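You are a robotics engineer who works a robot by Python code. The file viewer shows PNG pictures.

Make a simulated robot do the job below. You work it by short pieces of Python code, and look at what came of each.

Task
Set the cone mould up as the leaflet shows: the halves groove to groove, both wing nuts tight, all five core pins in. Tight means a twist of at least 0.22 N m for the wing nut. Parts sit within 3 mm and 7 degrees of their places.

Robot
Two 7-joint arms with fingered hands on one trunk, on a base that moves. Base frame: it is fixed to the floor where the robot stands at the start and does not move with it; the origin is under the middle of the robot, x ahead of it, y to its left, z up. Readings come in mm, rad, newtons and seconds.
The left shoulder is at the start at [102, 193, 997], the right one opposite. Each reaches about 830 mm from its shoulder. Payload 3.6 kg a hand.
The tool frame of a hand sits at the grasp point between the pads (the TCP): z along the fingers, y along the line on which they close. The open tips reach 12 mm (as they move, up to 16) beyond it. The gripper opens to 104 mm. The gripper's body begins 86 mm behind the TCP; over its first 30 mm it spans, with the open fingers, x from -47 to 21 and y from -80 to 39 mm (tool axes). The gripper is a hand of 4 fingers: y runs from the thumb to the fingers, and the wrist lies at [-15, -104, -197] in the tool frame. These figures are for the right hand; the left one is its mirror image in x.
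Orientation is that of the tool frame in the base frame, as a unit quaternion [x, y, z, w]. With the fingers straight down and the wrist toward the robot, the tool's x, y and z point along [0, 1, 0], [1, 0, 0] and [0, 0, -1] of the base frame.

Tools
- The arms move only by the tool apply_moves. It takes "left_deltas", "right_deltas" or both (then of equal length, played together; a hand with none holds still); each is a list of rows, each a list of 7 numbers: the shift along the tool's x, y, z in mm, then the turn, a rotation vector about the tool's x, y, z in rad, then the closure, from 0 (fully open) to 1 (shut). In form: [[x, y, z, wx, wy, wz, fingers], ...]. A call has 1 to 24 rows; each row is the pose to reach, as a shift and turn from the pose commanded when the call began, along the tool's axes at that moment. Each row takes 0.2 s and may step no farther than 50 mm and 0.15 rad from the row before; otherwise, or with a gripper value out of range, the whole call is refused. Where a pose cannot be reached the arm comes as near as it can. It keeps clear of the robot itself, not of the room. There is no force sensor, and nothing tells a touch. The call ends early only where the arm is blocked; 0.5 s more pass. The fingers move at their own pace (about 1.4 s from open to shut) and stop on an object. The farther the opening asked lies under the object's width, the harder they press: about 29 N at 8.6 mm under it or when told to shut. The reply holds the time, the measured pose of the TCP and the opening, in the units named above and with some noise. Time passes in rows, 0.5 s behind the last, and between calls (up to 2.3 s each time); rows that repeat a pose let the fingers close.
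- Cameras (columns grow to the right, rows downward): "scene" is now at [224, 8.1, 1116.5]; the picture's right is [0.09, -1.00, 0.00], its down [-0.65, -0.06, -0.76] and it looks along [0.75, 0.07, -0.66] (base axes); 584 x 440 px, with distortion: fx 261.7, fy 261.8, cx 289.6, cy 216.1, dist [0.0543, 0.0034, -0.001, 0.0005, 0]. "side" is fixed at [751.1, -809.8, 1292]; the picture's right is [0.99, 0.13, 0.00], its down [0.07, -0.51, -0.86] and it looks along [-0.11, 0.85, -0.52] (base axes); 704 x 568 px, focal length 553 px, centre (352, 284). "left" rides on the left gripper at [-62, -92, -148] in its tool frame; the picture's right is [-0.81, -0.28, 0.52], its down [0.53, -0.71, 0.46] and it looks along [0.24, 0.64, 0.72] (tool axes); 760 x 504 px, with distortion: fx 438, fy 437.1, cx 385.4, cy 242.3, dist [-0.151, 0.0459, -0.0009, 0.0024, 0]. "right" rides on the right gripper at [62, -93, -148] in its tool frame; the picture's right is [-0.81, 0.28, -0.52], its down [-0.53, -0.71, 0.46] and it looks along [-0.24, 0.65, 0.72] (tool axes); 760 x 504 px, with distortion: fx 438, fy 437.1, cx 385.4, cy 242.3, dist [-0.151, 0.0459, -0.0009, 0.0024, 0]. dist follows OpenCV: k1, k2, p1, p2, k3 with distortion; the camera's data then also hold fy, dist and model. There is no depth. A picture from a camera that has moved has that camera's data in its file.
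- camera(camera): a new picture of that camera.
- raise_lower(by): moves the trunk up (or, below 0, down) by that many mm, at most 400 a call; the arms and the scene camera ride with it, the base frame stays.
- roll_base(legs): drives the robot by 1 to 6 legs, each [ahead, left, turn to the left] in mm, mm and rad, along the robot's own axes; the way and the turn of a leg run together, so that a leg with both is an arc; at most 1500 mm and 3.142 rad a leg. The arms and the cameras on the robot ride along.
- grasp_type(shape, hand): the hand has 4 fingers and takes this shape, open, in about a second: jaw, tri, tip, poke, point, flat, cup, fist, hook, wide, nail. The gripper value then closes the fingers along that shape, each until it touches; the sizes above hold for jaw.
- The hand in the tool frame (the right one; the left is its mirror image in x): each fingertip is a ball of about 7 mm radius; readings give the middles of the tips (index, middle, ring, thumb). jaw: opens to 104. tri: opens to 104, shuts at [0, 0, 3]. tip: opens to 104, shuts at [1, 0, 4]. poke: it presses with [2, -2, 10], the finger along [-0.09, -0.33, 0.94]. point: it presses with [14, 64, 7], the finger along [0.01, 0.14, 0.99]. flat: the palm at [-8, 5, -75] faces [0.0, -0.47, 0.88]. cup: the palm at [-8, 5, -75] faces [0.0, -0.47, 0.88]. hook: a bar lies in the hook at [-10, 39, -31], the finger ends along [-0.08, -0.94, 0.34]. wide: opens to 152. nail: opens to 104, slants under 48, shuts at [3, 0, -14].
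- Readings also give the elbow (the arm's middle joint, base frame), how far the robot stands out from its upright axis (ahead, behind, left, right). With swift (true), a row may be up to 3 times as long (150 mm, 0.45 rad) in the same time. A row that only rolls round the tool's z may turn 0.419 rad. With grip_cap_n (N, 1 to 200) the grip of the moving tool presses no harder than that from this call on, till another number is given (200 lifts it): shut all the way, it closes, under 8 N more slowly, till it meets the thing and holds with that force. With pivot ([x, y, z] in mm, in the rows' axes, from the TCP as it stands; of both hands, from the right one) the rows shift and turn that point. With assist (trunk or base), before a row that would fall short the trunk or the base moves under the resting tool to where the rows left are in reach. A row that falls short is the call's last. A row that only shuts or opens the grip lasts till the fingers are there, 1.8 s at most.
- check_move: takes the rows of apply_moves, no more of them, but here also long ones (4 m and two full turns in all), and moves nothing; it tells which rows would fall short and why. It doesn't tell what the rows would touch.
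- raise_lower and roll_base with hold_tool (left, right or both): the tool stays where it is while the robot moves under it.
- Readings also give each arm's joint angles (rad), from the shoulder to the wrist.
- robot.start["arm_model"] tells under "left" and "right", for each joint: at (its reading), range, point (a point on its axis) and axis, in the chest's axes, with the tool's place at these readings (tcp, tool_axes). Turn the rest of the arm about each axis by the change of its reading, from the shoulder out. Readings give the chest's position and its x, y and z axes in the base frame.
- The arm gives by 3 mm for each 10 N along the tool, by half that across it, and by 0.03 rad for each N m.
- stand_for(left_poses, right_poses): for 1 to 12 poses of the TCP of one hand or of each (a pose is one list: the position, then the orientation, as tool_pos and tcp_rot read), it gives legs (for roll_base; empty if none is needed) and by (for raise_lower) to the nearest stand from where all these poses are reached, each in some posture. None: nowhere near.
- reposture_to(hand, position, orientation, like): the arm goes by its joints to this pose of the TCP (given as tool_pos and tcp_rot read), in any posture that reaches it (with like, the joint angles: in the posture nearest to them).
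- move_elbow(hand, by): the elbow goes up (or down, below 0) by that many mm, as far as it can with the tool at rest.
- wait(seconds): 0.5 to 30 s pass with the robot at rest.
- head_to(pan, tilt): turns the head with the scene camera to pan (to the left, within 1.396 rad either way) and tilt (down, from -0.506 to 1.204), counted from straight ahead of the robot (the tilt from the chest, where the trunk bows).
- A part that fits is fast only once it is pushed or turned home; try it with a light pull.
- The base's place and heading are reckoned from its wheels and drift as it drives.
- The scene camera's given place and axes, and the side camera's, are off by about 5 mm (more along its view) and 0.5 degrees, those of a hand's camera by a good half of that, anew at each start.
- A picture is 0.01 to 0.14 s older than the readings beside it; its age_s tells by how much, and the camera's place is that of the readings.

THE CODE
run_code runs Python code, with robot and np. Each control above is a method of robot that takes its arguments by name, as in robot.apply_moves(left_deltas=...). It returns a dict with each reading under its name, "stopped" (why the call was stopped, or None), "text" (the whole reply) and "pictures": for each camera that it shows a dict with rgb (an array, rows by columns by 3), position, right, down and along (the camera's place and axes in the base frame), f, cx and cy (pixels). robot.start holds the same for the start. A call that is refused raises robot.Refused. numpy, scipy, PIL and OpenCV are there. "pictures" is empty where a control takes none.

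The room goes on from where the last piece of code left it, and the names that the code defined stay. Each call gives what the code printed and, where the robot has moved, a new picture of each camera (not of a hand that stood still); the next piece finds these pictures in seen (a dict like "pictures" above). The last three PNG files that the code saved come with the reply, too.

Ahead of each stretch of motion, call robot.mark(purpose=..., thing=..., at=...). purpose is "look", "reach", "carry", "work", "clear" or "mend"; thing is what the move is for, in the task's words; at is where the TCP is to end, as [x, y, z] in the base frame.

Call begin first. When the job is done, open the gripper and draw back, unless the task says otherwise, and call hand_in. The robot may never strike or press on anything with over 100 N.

Request:
begin()

```text
The code runs in /workdir/runs/start0.
time: 0.0
left_tool_pos: [545.4, 123.6, 1018.5]
left_tcp_rot: [0.708, 0.707, 0.0, -0.001]
left_opening: 103.7
left_shape: jaw
left_fingertips: [[-5.7, 57.8, 2.8], [11.2, 59.1, 3.7], [28.0, 60.0, -0.5], [0.0, -58.5, 1.5]]
left_joint angles: [2.269, 0.585, -0.848, 1.854, 1.141, -2.011, 0.984]
left_elbow: [373.7, 346.6, 1023.6]
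right_tool_pos: [488.4, -352.9, 1057.8]
right_tcp_rot: [0.707, 0.707, 0.0, 0.001]
right_opening: 103.3
right_shape: jaw
right_fingertips: [[5.7, 57.1, 2.8], [-11.2, 59.1, 4.0], [-27.9, 58.8, -1.3], [-0.3, -59.8, 1.4]]
right_joint angles: [0.653, 2.059, 0.489, 1.794, 1.908, -1.279, 0.442]
right_elbow: [128.8, -461.9, 1152.5]
trunk travel left (down, up): [-225.0, 311.0]
robot x, y, heading: [0.7, 0.6, -0.002]
stands out: [622.0, 294.0, 422.0, 537.0]
chest position: [85.8, 0.0, 1009.6]
chest axes: [[0.7872, 0.0, -0.6166], [0.0, 1.0, 0.0], [0.6166, 0.0, 0.7872]]
head pan, tilt: [0.093, 0.714]
at 0 s; pictures: scene, right, left, side
```

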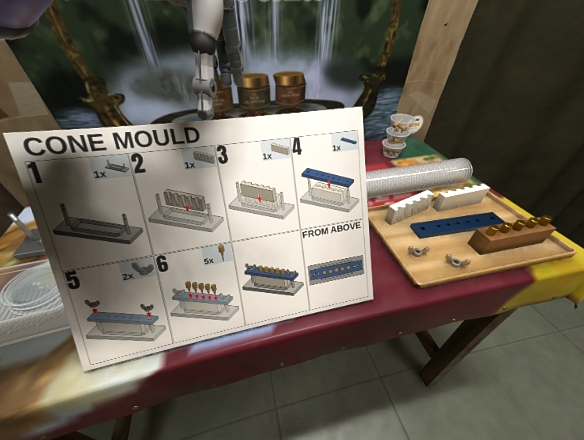

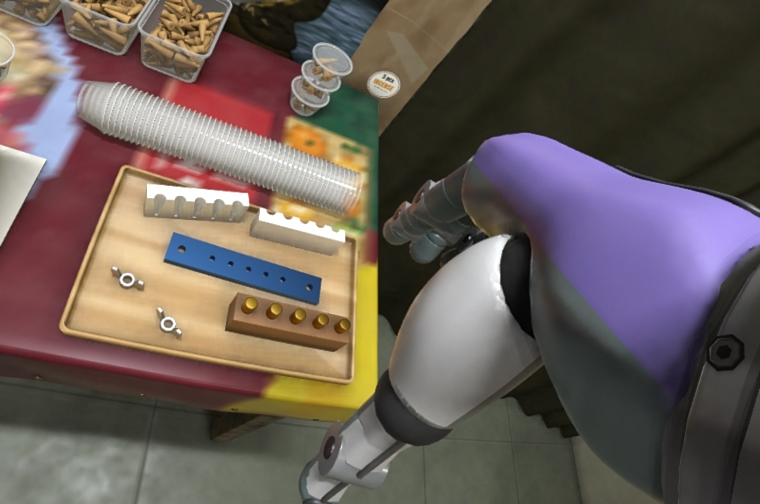

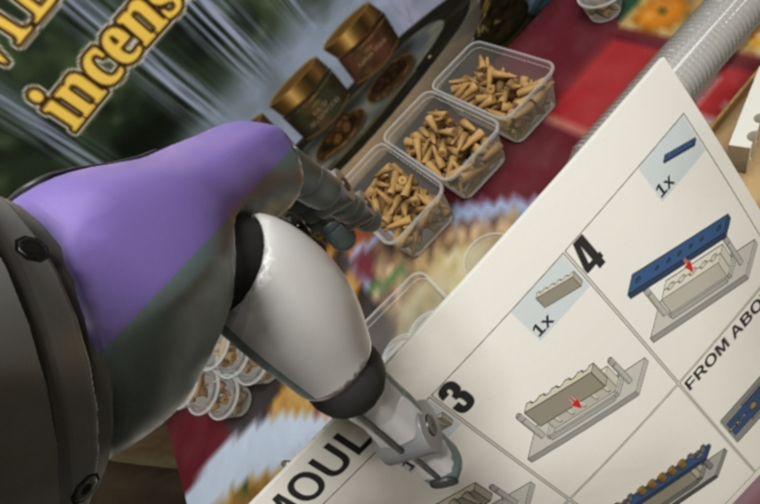

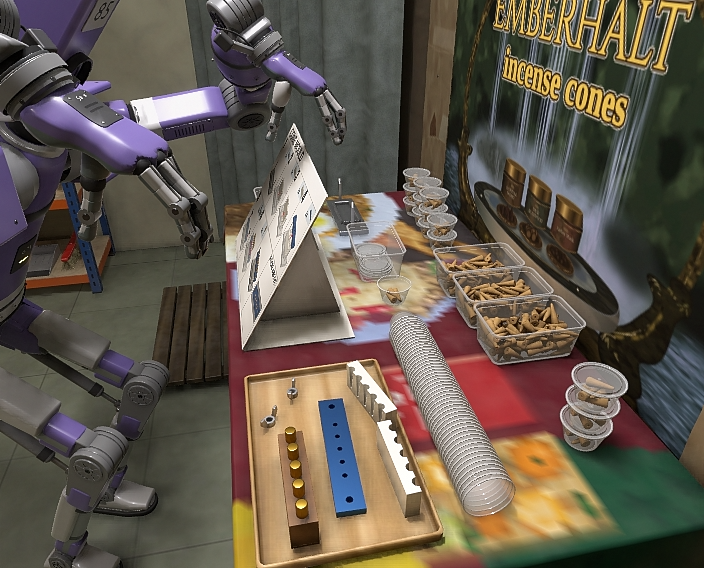

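```python
import numpy as np, cv2, json
from PIL import Image
S=robot.start
print(S.keys())
P=S['pictures']
for k,v in P.items():
    print(k,{a:(b if a!='rgb' else b.shape) for a,b in v.items()})
def crop(p,box,s,name):
    im=Image.fromarray(p['rgb'] if isinstance(p,dict) else p).crop(box)
    im=im.resize((int(im.width*s),int(im.height*s)),Image.BICUBIC); im.save(name)
crop(P['scene'],(0,110,380,380),3.5,'a.png')
crop(P['right'],(40,150,380,400),4,'b.png')
crop(P['side'],(200,100,560,568),2.6,'c.png')
print(S['arm_model'])
```

```text
dict_keys(['stopped', 'text', 'time', 'left_tool_pos', 'left_tcp_rot', 'left_opening', 'left_shape', 'left_fingertips', 'left_joint angles', 'left_elbow', 'right_tool_pos', 'right_tcp_rot', 'right_opening', 'right_shape', 'right_fingertips', 'right_joint angles', 'right_elbow', 'trunk travel left (down, up)', 'robot x, y, heading', 'stands out', 'chest position', 'chest axes', 'head pan, tilt', 'pictures', 'arm_model'])
scene {'position': array([ 224. ,    8.1, 1116.5]), 'right': array([ 0.0923, -0.9957,  0.    ]), 'down': array([-0.6523, -0.0605, -0.7555]), 'along': array([ 0.7523,  0.0697, -0.6551]), 'f': 261.7, 'cx': 289.6, 'cy': 216.1, 'fy': 261.8, 'dist': array([ 0.0543,  0.0034, -0.001 ,  0.0005,  0.    ]), 'model': 'radial', 'age_s': 0.034, 'rgb': (440, 584, 3)}
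right {'position': array([ 396.7, -289.8, 1206.4]), 'right': array([ 0.2741, -0.8111,  0.5168]), 'down': array([-0.7129, -0.532 , -0.4568]), 'along': array([ 0.6455, -0.2432, -0.724 ]), 'f': 438.0, 'cx': 385.4, 'cy': 242.3, 'fy': 437.1, 'dist': array([-0.151 ,  0.0459, -0.0009,  0.0024,  0.    ]), 'model': 'radial', 'age_s': 0.026, 'rgb': (504, 760, 3)}
left {'position': array([ 453.9,   62.8, 1167.2]), 'right': array([-0.2759, -0.8089, -0.5192]), 'down': array([-0.7132,  0.5345, -0.4537]), 'along': array([ 0.6445,  0.2452, -0.7244]), 'f': 438.0, 'cx': 385.4, 'cy': 242.3, 'fy': 437.1, 'dist': array([-0.151 ,  0.0459, -0.0009,  0.0024,  0.    ]), 'model': 'radial', 'age_s': 0.021, 'rgb': (504, 760, 3)}
side {'position': array([ 751.1, -809.8, 1292. ]), 'right': array([0.9912, 0.1324, 0.    ]), 'down': array([ 0.0683, -0.5116, -0.8565]), 'along': array([-0.1134,  0.8489, -0.5162]), 'f': 553.4, 'cx': 352.0, 'cy': 284.0, 'age_s': 0.054, 'rgb': (568, 704, 3)}
{'left': {'at': [2.2684, 0.58416, -0.84753, 1.85267, 1.14214, -2.0101, 0.98489], 'range': [[-1.15192, 2.96706], [-0.40143, 2.56563], [-2.56563, 2.56563], [0.03491, 2.51327], [-2.86234, 2.86234], [-2.00713, 2.00713], [-3.00197, 3.00197]], 'point': [[20.0, 124.6, 0.0], [20.0, 192.6, 0.0], [79.8, 244.2, 50.2], [216.3, 346.5, 189.7], [207.3, 287.3, 265.7], [152.1, 139.7, 381.9], [205.3, 139.7, 367.7]], 'axis': [[0.0, -1.0, 0.0], [-0.6424, 0.0, 0.7664], [-0.6393, -0.5515, -0.5359], [0.7613, -0.5521, -0.34], [0.2819, 0.754, -0.5933], [-0.2147, -0.5531, -0.805], [-0.9662, 0.0, 0.2577]], 'slides': [False, False, False, False, False, False, False], 'tcp': [356.0, 124.7, 291.0], 'tool_axes': [[-0.0001, 1.0, -0.0002], [0.7873, 0.0001, 0.6166], [0.6166, -0.0001, -0.7873]]}, 'right': {'at': [0.65363, 2.05879, 0.48939, 1.79385, 1.90695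, -1.27898, 0.44209], 'range': [[-1.15192, 2.96706], [-0.40143, 2.56563], [-2.56563, 2.56563], [0.03491, 2.51327], [-2.86234, 2.86234], [-2.00713, 2.00713], [-3.00197, 3.00197]], 'point': [[20.0, -124.6, 0.0], [20.0, -192.6, 0.0], [-6.7, -275.3, 34.8], [-55.8, -461.8, 141.4], [-15.0, -447.7, 227.8], [83.0, -367.3, 377.2], [136.2, -367.3, 363.0]], 'axis': [[0.0, -1.0, 0.0], [-0.7939, 0.0, -0.608], [-0.285, -0.8833, 0.3722], [-0.8472, 0.4138, 0.3332], [0.5002, 0.4102, 0.7625], [0.1106, -0.9037, 0.4136], [0.9664, 0.0006, -0.2571]], 'slides': [False, False, False, False, False, False, False], 'tcp': [286.9, -352.2, 286.4], 'tool_axes': [[-0.0007, 1.0, -0.0002], [0.7869, 0.0006, 0.6171], [0.6171, 0.0003, -0.7869]]}}
at 0 s; pictures: a.png, b.png, c.png
```

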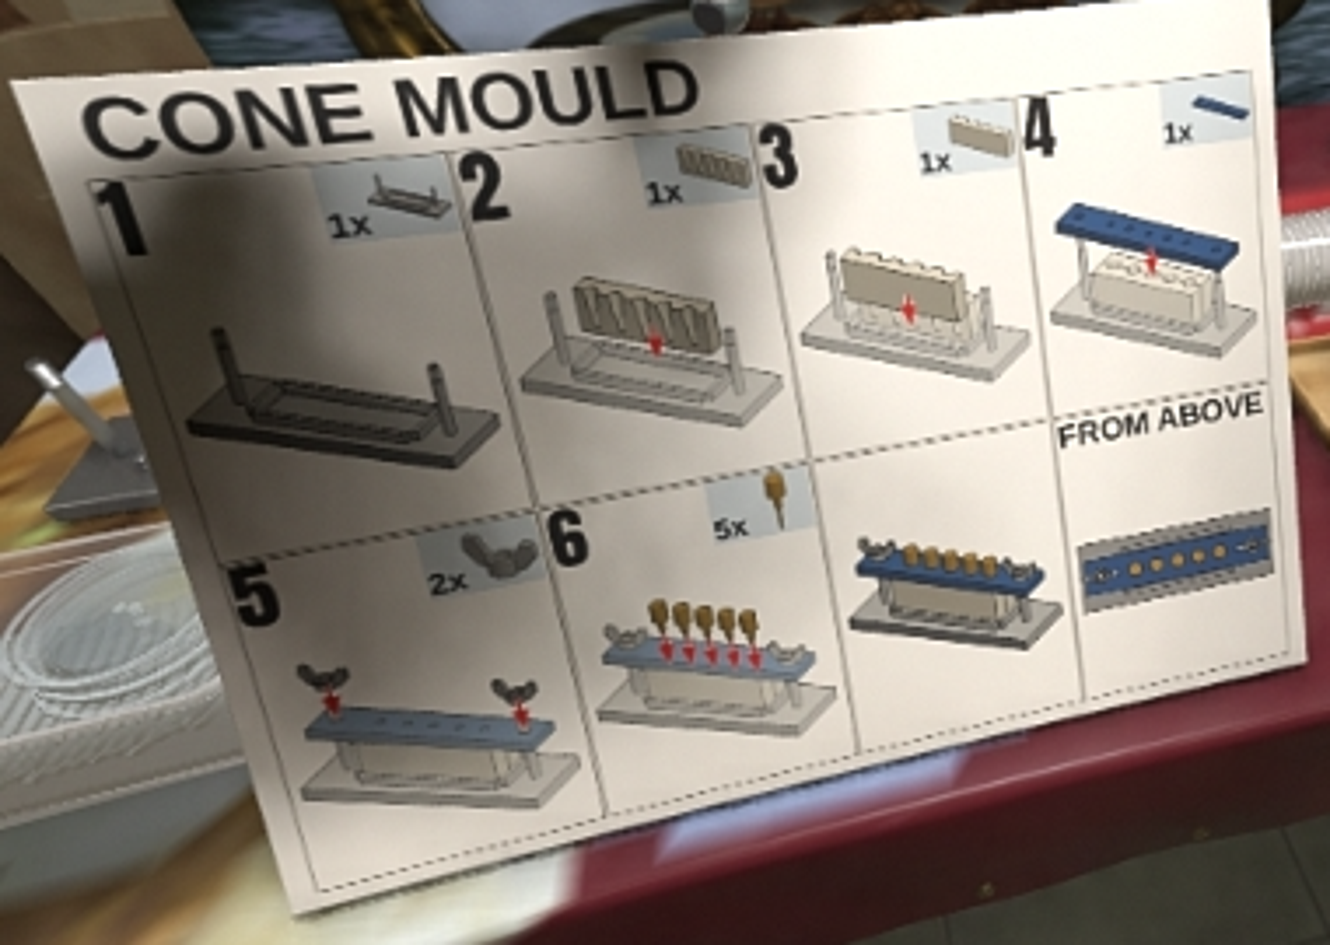

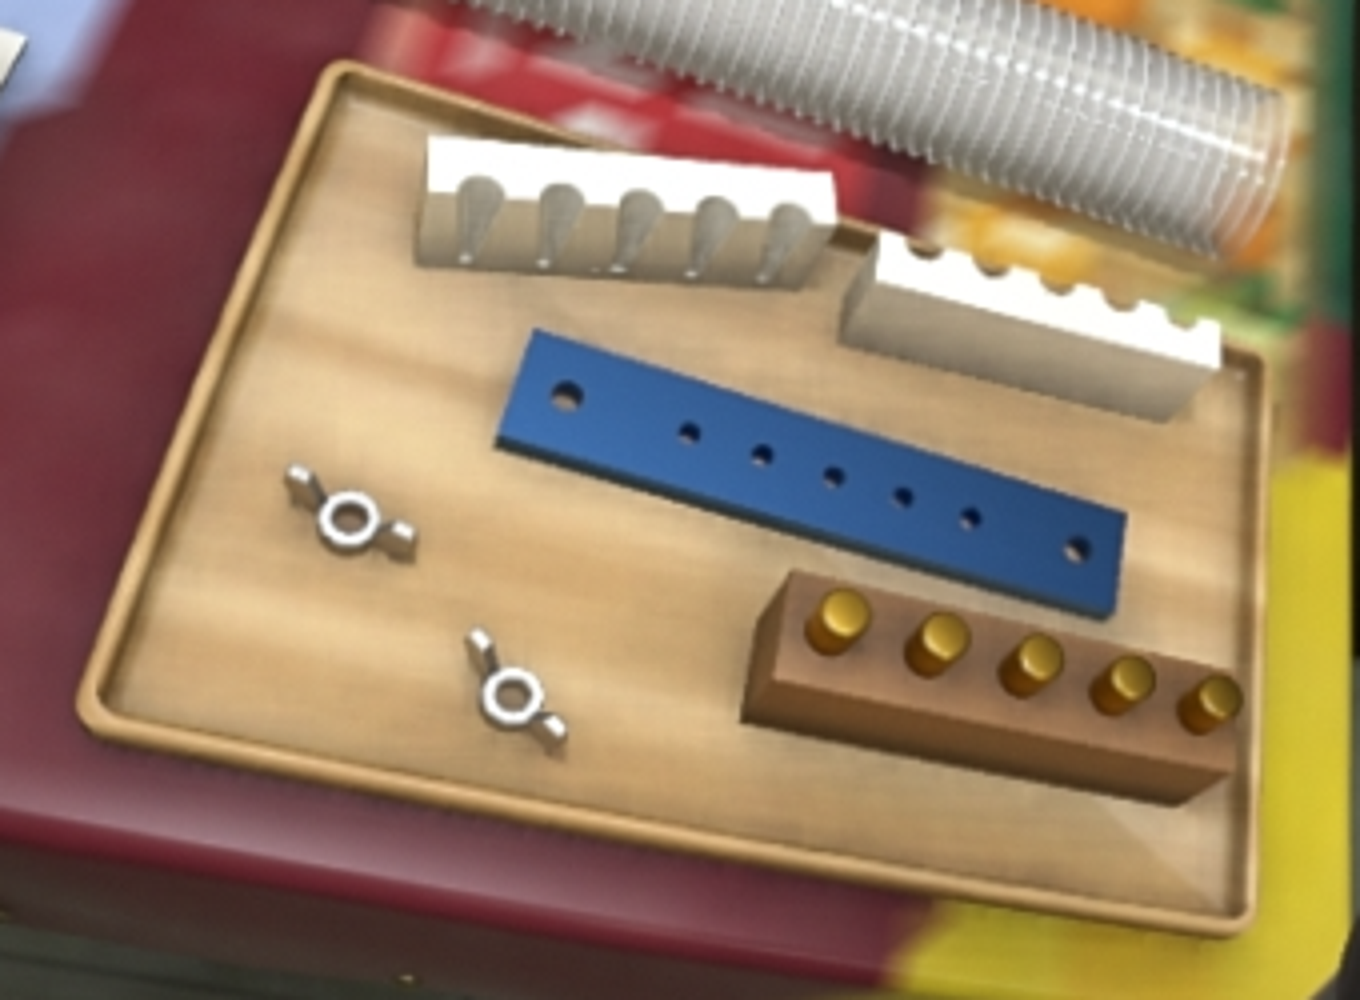

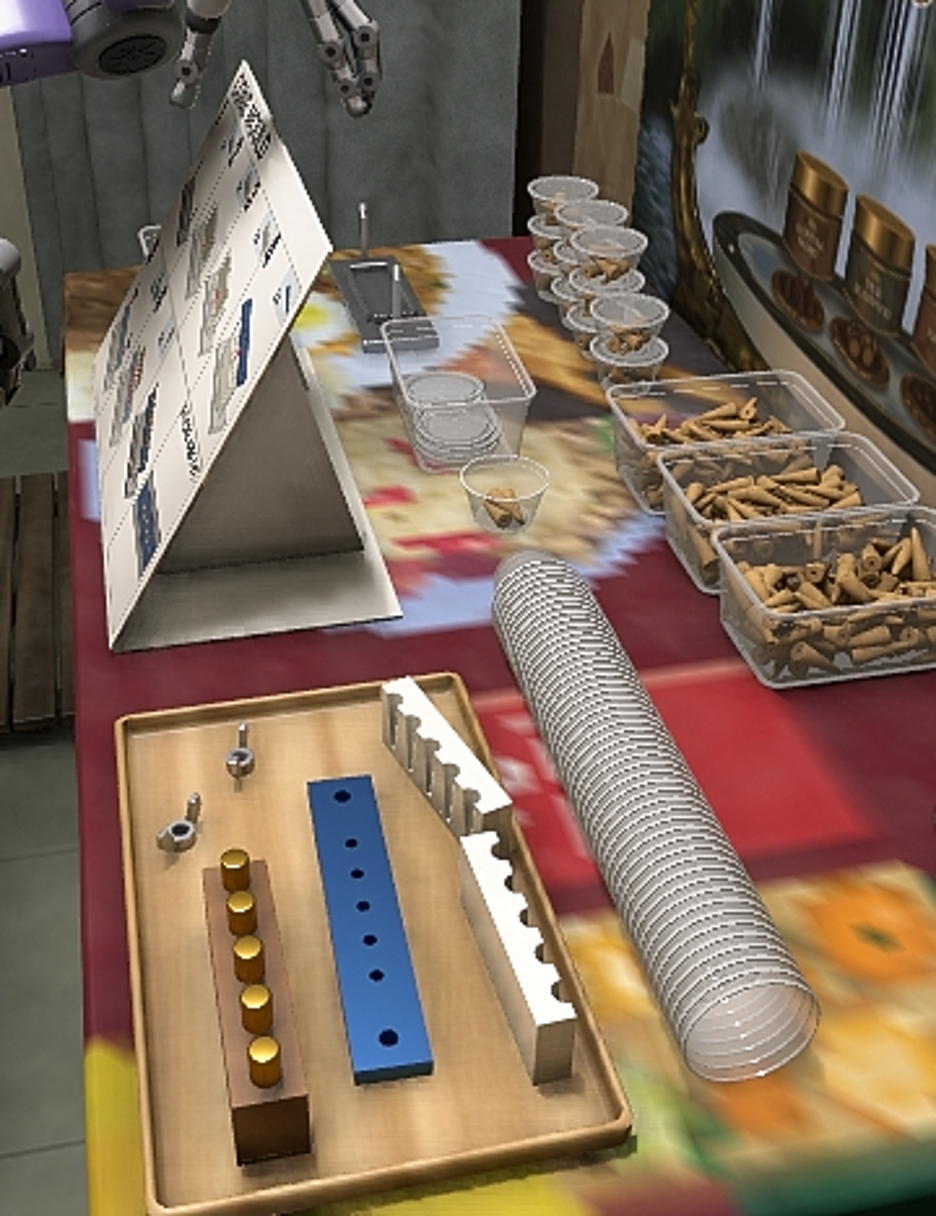

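```python
from scipy.spatial.transform import Rotation as Rot
from scipy.optimize import least_squares
np.set_printoptions(precision=2,suppress=True,linewidth=160)
def Kd(p):
    K=np.array([[p['f'],0,p['cx']],[0,p.get('fy',p['f']),p['cy']],[0,0,1.]])
    return K,np.array(p.get('dist',np.zeros(5)),float)
def Rc(p):
    M=np.array([p['right'],p['down'],p['along']]).T
    u,s,vt=np.linalg.svd(M); return u@vt
def ray(p,uv):
    K,d=Kd(p)
    n=cv2.undistortPointsIter(np.array([[uv]],float),K,d,None,None,(cv2.TERM_CRITERIA_COUNT|cv2.TERM_CRITERIA_EPS,100,1e-10))[0,0]
    r=Rc(p)@np.array([n[0],n[1],1.]); return np.array(p['position'],float),r/np.linalg.norm(r)
def proj(p,X):
    K,d=Kd(p); X=np.atleast_2d(np.array(X,float))
    Xc=(X-p['position'])@Rc(p)
    return cv2.projectPoints(Xc,np.zeros(3),np.zeros(3),K,d)[0][:,0]
def onz(p,uv,z):
    o,r=ray(p,uv); return o+r*(z-o[2])/r[2]
def tri(*obs):
    A=np.zeros((3,3));b=np.zeros(3);rs=[]
    for p,uv in obs:
        o,r=ray(p,uv);M=np.eye(3)-np.outer(r,r);A+=M;b+=M@o;rs.append((o,M))
    X=np.linalg.solve(A,b)
    return X,np.array([np.linalg.norm(M@(X-o)) for o,M in rs])
def gcrop(p,box,s,name,step=10,pts=None,gamma=1.0):
    rgb=p['rgb'] if isinstance(p,dict) else p
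    x0,y0,x1,y1=box
    im=np.array(Image.fromarray(rgb).crop(box).resize((int((x1-x0)*s),int((y1-y0)*s)),Image.BICUBIC))
    if gamma!=1: im=(255*(im/255.)**gamma).astype(np.uint8)
    im=im.copy()
    if step:
      for x in range((x0//step+1)*step,x1,step):
        X=int((x-x0+.5)*s);cv2.line(im,(X,0),(X,8),(0,255,0),1);cv2.putText(im,str(x),(X-12,20),0,0.4,(0,255,0),1)
      for y in range((y0//step+1)*step,y1,step):
        Y=int((y-y0+.5)*s);cv2.line(im,(0,Y),(8,Y),(0,255,0),1);cv2.putText(im,str(y),(10,Y+4),0,0.4,(0,255,0),1)
    if pts is not None:
        for u,v in pts:
            cv2.drawMarker(im,(int((u-x0+.5)*s),int((v-y0+.5)*s)),(255,0,0),cv2.MARKER_CROSS,9,1)
    Image.fromarray(im).save(name)
def c2(u,v,box,s): return (box[0]+u/s-.5,box[1]+v/s-.5)
R0=P['right'];SD=P['side'];SC=P['scene']
rb=lambda u,v:c2(u,v,(40,150),4); sb=lambda u,v:c2(u,v,(200,100),2.6)
for n,a,b in [('holeL',(566,395),(342,796)),('holeR',(1077,548),(388,1038)),('hmid',(833,476),(363,906)),('nut1',(349,517),(240,760)),('nut2',(511,695),(180,830)),
  ('pin1',(846,611),(235,858)),('pin5',(1220,695),(264,1047)),('A tl',(429,138),(409,678)),('A tr',(832,173),(511,803)),('B fr',(1219,366),(538,1024)),('B bot',(1168,421),(533,1084)),('B fl',(876,260),(461,838))]:
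    print(n,*tri((R0,rb(*a)),(SD,sb(*b))))
gcrop(SD,(310,160,400,260),10,'a.png')
gcrop(SC,(0,190,70,330),8,'b.png')
gcrop(SC,(370,170,570,300),6,'c.png')
```

```text
holeL [ 642.31 -220.71  725.47] [0.84 0.84]
holeR [ 689.27 -376.    725.53] [0.12 0.12]
hmid [ 665.87 -298.52  725.46] [0.45 0.45]
nut1 [ 578.29 -193.68  720.89] [1.69 1.69]
nut2 [ 558.47 -255.79  722.79] [0.8 0.8]
pin1 [ 606.51 -319.15  772.41] [0.4 0.4]
pin5 [ 642.83 -424.07  773.  ] [0.33 0.33]
A tl [ 671.38 -151.29  757.46] [1.2 1.2]
A tr [ 737.4  -248.51  758.96] [1.14 1.14]
B fr [ 757.41 -385.69  758.93] [0.02 0.02]
B bot [ 757.17 -386.25  718.2 ] [0.06 0.06]
B fl [ 715.28 -275.98  760.15] [3.26 3.26]
at 0 s; pictures: a.png, b.png, c.png
```

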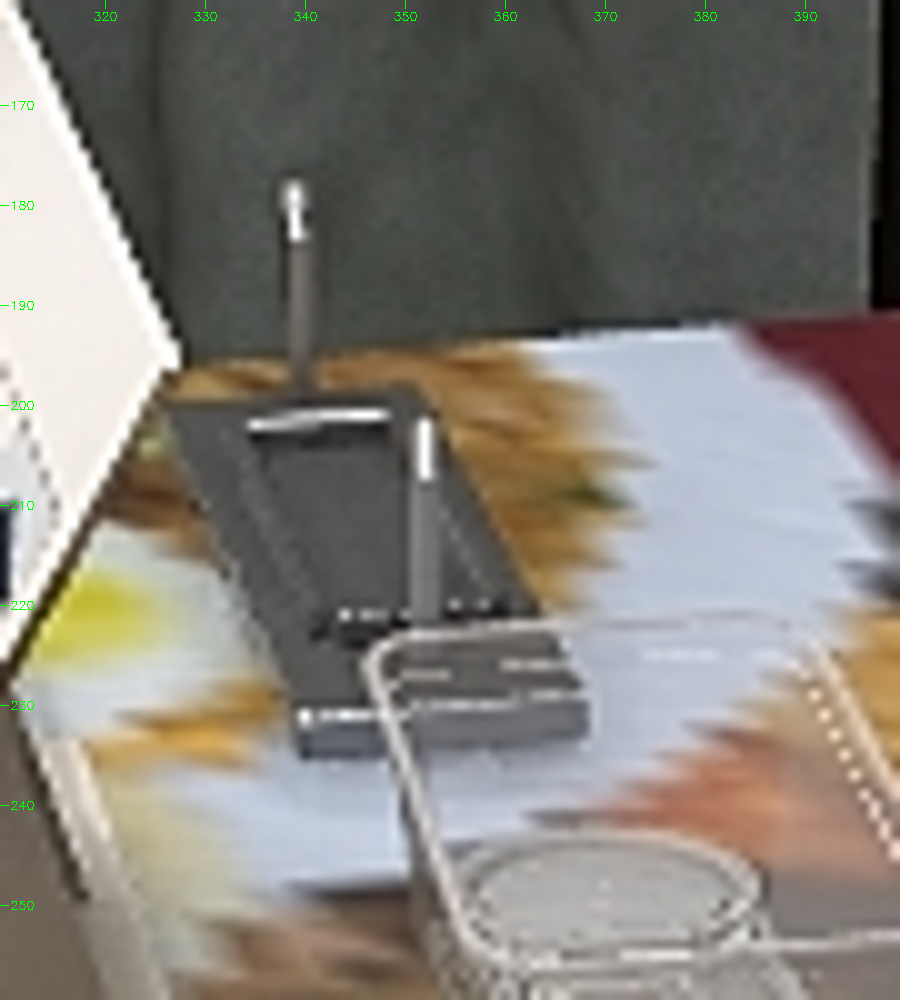

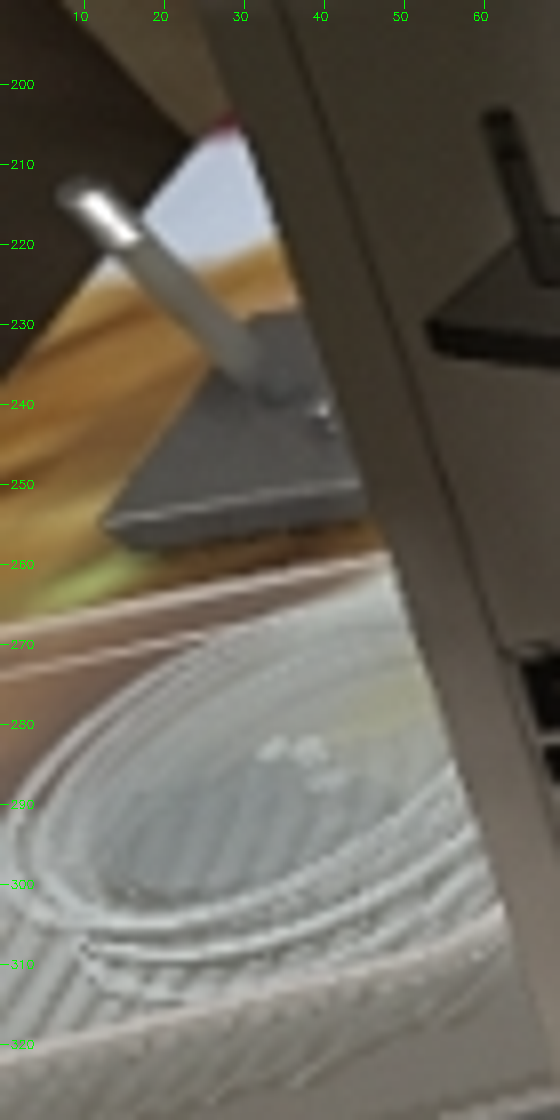

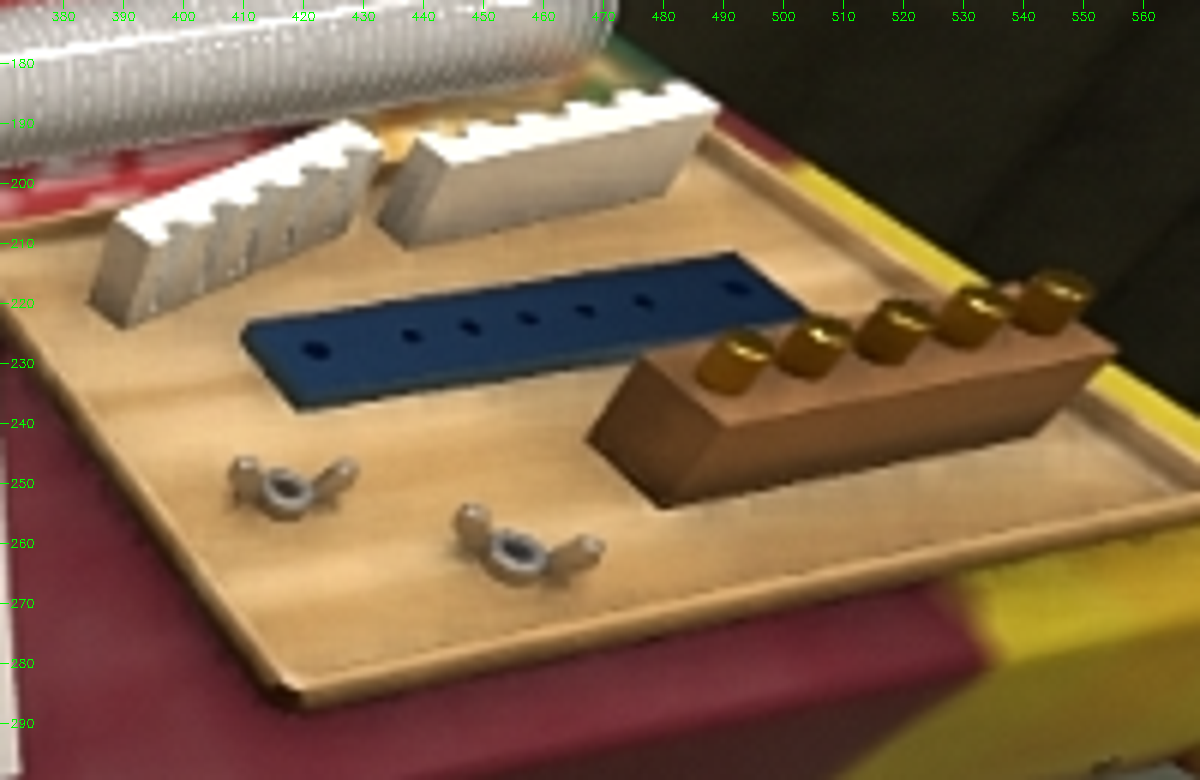

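```python
print('stud far top',*tri((SD,(338.7,177.7)),(SC,(9.5,213))))
print('leaflet TL',*tri((SD,(294,123)),(SC,(2.5,133))))
print('leaflet TR',*tri((SD,(327,195)),(SC,(362,106))))
print('leaflet BR',*tri((SD,(243,350)),(SC,(373,299))))
for n,uv in [('BL',(84,371))]: print(n,onz(SC,uv,713))
for n,uv in [('stand back R',(354,337)),('table edge',(232,500)),('table edge2',(225,206)),('table far',(382,192)),('base c1',(339.5,235)),('base c2',(368,233.3))]: print(n,onz(SD,uv,713))
for n,uv in [('base c3',(325,199.8)),('base c4',(351,198)),('base c1t',(339.5,231)),('base c2t',(368,229.3)),('studfoot',(339.8,199.5))]: print(n,onz(SD,uv,723))
print(onz(SC,(12.5,255),723))
def ortho(p,z,xr,yr,s):
    xs=np.arange(xr[1],xr[0],-1/s);ys=np.arange(yr[1],yr[0],-1/s)
    X,Y=np.meshgrid(xs,ys,indexing='ij')
    Pw=np.stack([X,Y,np.full_like(X,z)],-1).reshape(-1,3)
    Xc=(Pw-p['position'])@Rc(p);K,d=Kd(p)
    x=Xc[:,0]/Xc[:,2];y=Xc[:,1]/Xc[:,2];r2=x*x+y*y
    k=1+d[0]*r2+d[1]*r2**2+d[4]*r2**3
    u=K[0,0]*(x*k+2*d[2]*x*y+d[3]*(r2+2*x*x))+K[0,2];v=K[1,1]*(y*k+d[2]*(r2+2*y*y)+2*d[3]*x*y)+K[1,2]
    u[Xc[:,2]<0]=-5
    return cv2.remap(p['rgb'],u.reshape(X.shape).astype(np.float32),v.reshape(X.shape).astype(np.float32),cv2.INTER_CUBIC)
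def grid(im,xr,yr,s,step):
    im=im.copy()
    for x in np.arange(np.ceil(xr[0]/step)*step,xr[1],step):
        Y=int((xr[1]-x)*s);cv2.line(im,(0,Y),(12,Y),(0,255,0),1);cv2.putText(im,'%d'%x,(14,Y+4),0,0.4,(0,255,0),1)
    for y in np.arange(np.ceil(yr[0]/step)*step,yr[1],step):
        X=int((yr[1]-y)*s);cv2.line(im,(X,0),(X,12),(0,255,0),1);cv2.putText(im,'%d'%y,(X-12,24),0,0.4,(0,255,0),1)
    return im
xr=(200,1100);yr=(-600,850)
Image.fromarray(grid(ortho(SD,713,xr,yr,1),xr,yr,1,50)).save('a.png')
Image.fromarray(grid(ortho(SC,713,xr,yr,1),xr,yr,1,50)).save('b.png')
```

```text
stud far top [540.87 521.58 801.84] [5.62 5.62]
leaflet TL [475.52 336.46 985.05] [3.98 3.98]
leaflet TR [614.65 -58.73 986.92] [2.09 2.09]
leaflet BR [ 476.14 -108.45  724.1 ] [1.69 1.69]
BL [341.28 299.69 713.  ]
stand back R [651.14 -35.07 713.  ]
table edge [ 545.73 -387.34  713.  ]
table edge2 [237.92 494.27 713.  ]
table far [641.08 648.07 713.  ]
base c1 [564.6 362.1 713. ]
base c2 [630.72 380.24 713.  ]
base c3 [497.23 547.34 723.  ]
base c4 [564.23 568.91 723.  ]
base c1t [564.56 363.13 723.  ]
base c2t [630.45 381.34 723.  ]
studfoot [536.01 554.61 723.  ]
[517.12 554.64 723.  ]
at 0 s; pictures: a.png, b.png
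```

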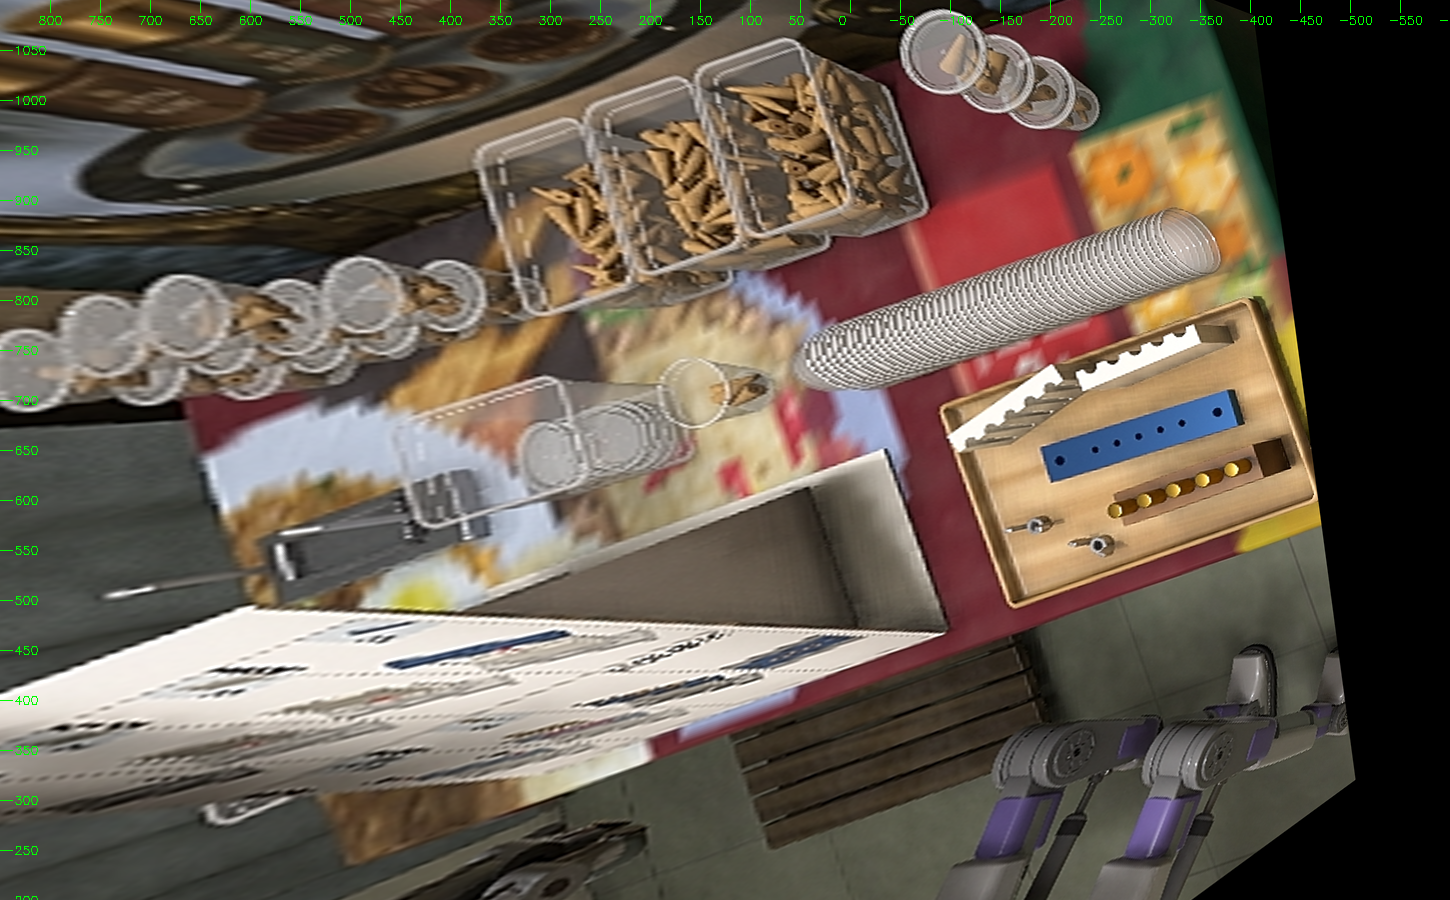

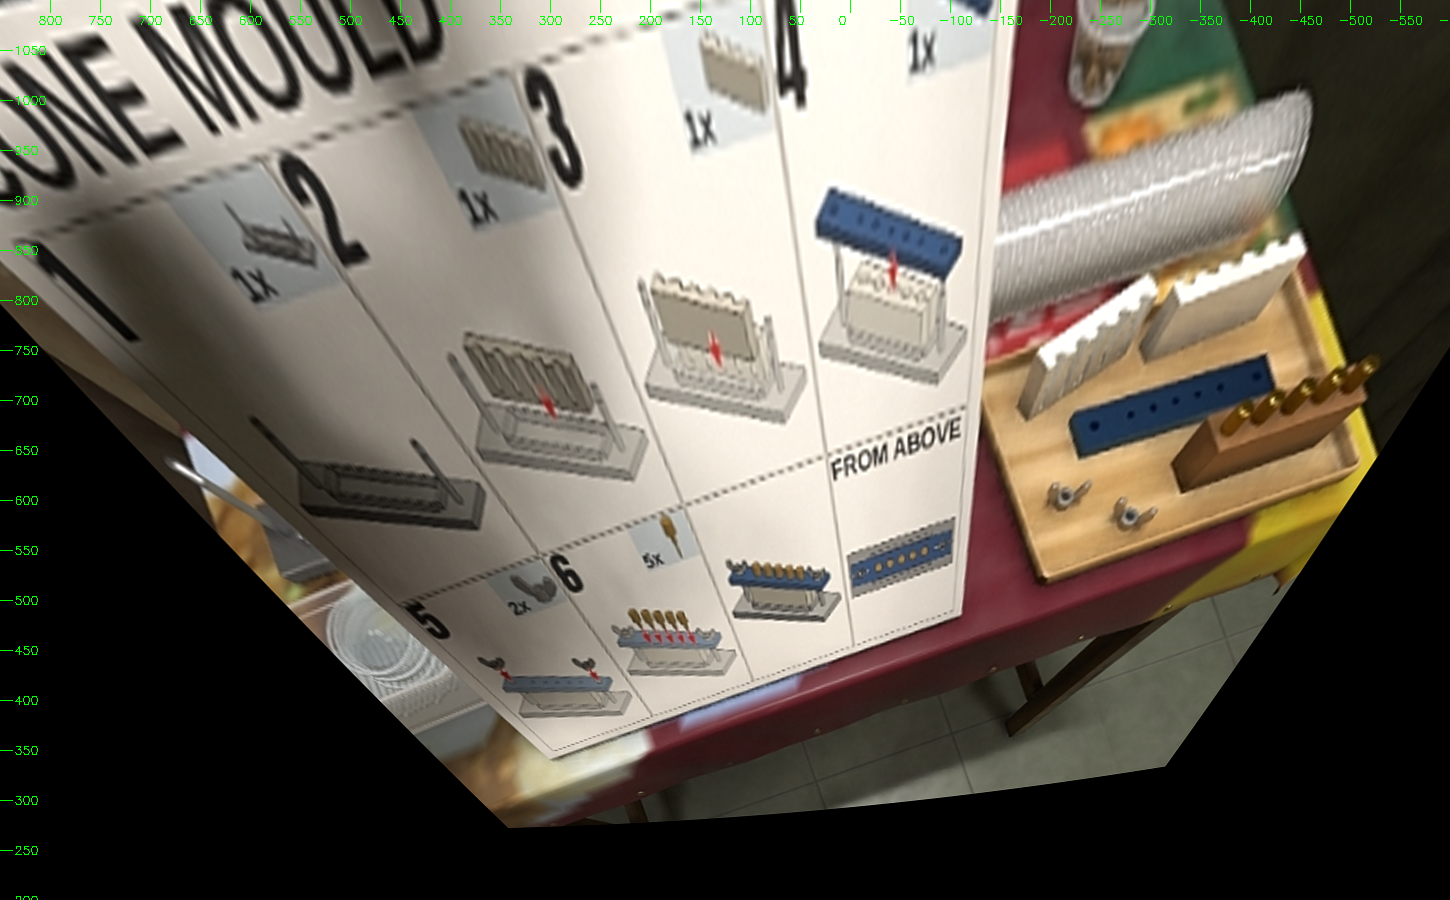

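```python
TH=0.336
Rt=Rot.from_euler('z',TH).as_matrix()
def T(X): return np.array(X,float)@Rt   # base->table frame
def W(X): return Rt@np.array(X,float)
for uv in [(163,288),(228,283),(154,385),(230,380)]: print('pallet',T(onz(SD,uv,30)))
for uv in [(158,498),(100,575),(102,292)]: print('foot/shelf',T(onz(SD,uv,10)))
robot.mark(purpose='look',thing='mould base',at=S['left_tool_pos'])
r=robot.head_to(pan=1.0,tilt=0.85)
print(r['text'])
```

```text
pallet [  49.74 1172.18   30.  ]
pallet [ 328.25 1158.08   30.  ]
pallet [ 73.16 524.42  30.  ]
pallet [326.01 498.35  30.  ]
foot/shelf [123.19  68.23  10.  ]
foot/shelf [   7.13 -130.23   10.  ]
foot/shelf [-215.5  1225.91   10.  ]
time: 1.6
left_tool_pos: [545.4, 123.6, 1018.5]
left_tcp_rot: [0.708, 0.707, 0.0, -0.001]
left_opening: 103.7
left_shape: jaw
left_fingertips: [[-5.7, 57.8, 2.8], [11.2, 59.1, 3.7], [28.0, 60.0, -0.5], [0.0, -58.5, 1.5]]
left_joint angles: [2.269, 0.585, -0.848, 1.854, 1.141, -2.011, 0.984]
left_elbow: [373.7, 346.6, 1023.6]
right_tool_pos: [488.4, -352.9, 1057.8]
right_tcp_rot: [0.707, 0.707, 0.0, 0.001]
right_opening: 103.3
right_shape: jaw
right_fingertips: [[5.7, 57.1, 2.8], [-11.2, 59.1, 4.0], [-27.9, 58.8, -1.3], [-0.3, -59.8, 1.4]]
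right_joint angles: [0.653, 2.059, 0.489, 1.794, 1.908, -1.279, 0.442]
right_elbow: [128.8, -461.9, 1152.5]
trunk travel left (down, up): [-225.0, 311.0]
robot x, y, heading: [0.7, 0.6, -0.002]
stands out: [622.0, 294.0, 422.0, 537.0]
chest position: [85.8, 0.0, 1009.6]
chest axes: [[0.7872, 0.0, -0.6166], [0.0, 1.0, 0.0], [0.6166, 0.0, 0.7872]]
head pan, tilt: [1.0, 0.852]
at 2 s; pictures: scene, side
```

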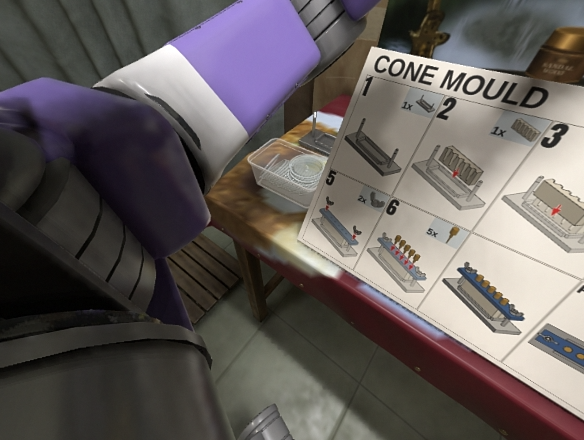

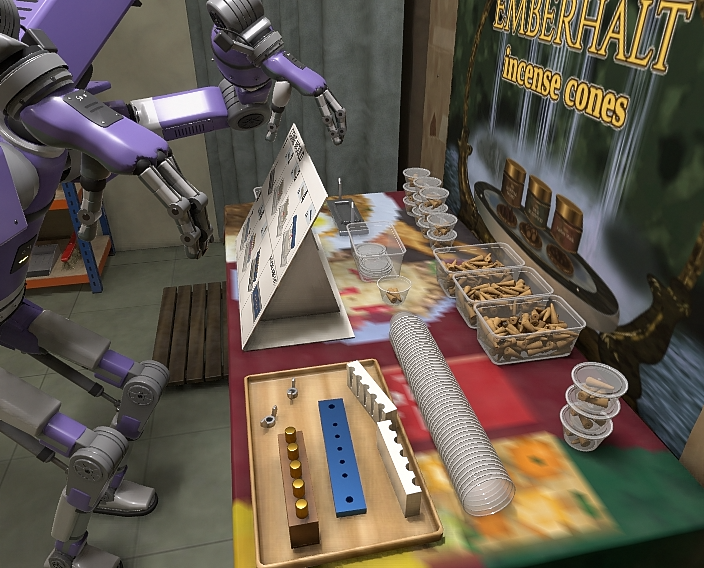

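```python
SC2=seen['scene']
print({a:b for a,b in SC2.items() if a!='rgb'})
gcrop(SC2,(180,80,380,340),4.5,'a.png')
gcrop(R0,(130,170,360,270),6,'b.png')
gcrop(SD,(330,350,440,530),6,'c.png')
```

```text
{'position': array([ 180.9,   67.7, 1105.1]), 'right': array([ 0.84, -0.54,  0.  ]), 'down': array([-0.41, -0.63, -0.66]), 'along': array([ 0.36,  0.55, -0.75]), 'f': 261.7, 'cx': 289.6, 'cy': 216.1, 'fy': 261.8, 'dist': array([ 0.05,  0.  , -0.  ,  0.  ,  0.  ]), 'model': 'radial', 'age_s': 0.041}
at 2 s; pictures: a.png, b.png, c.png
```

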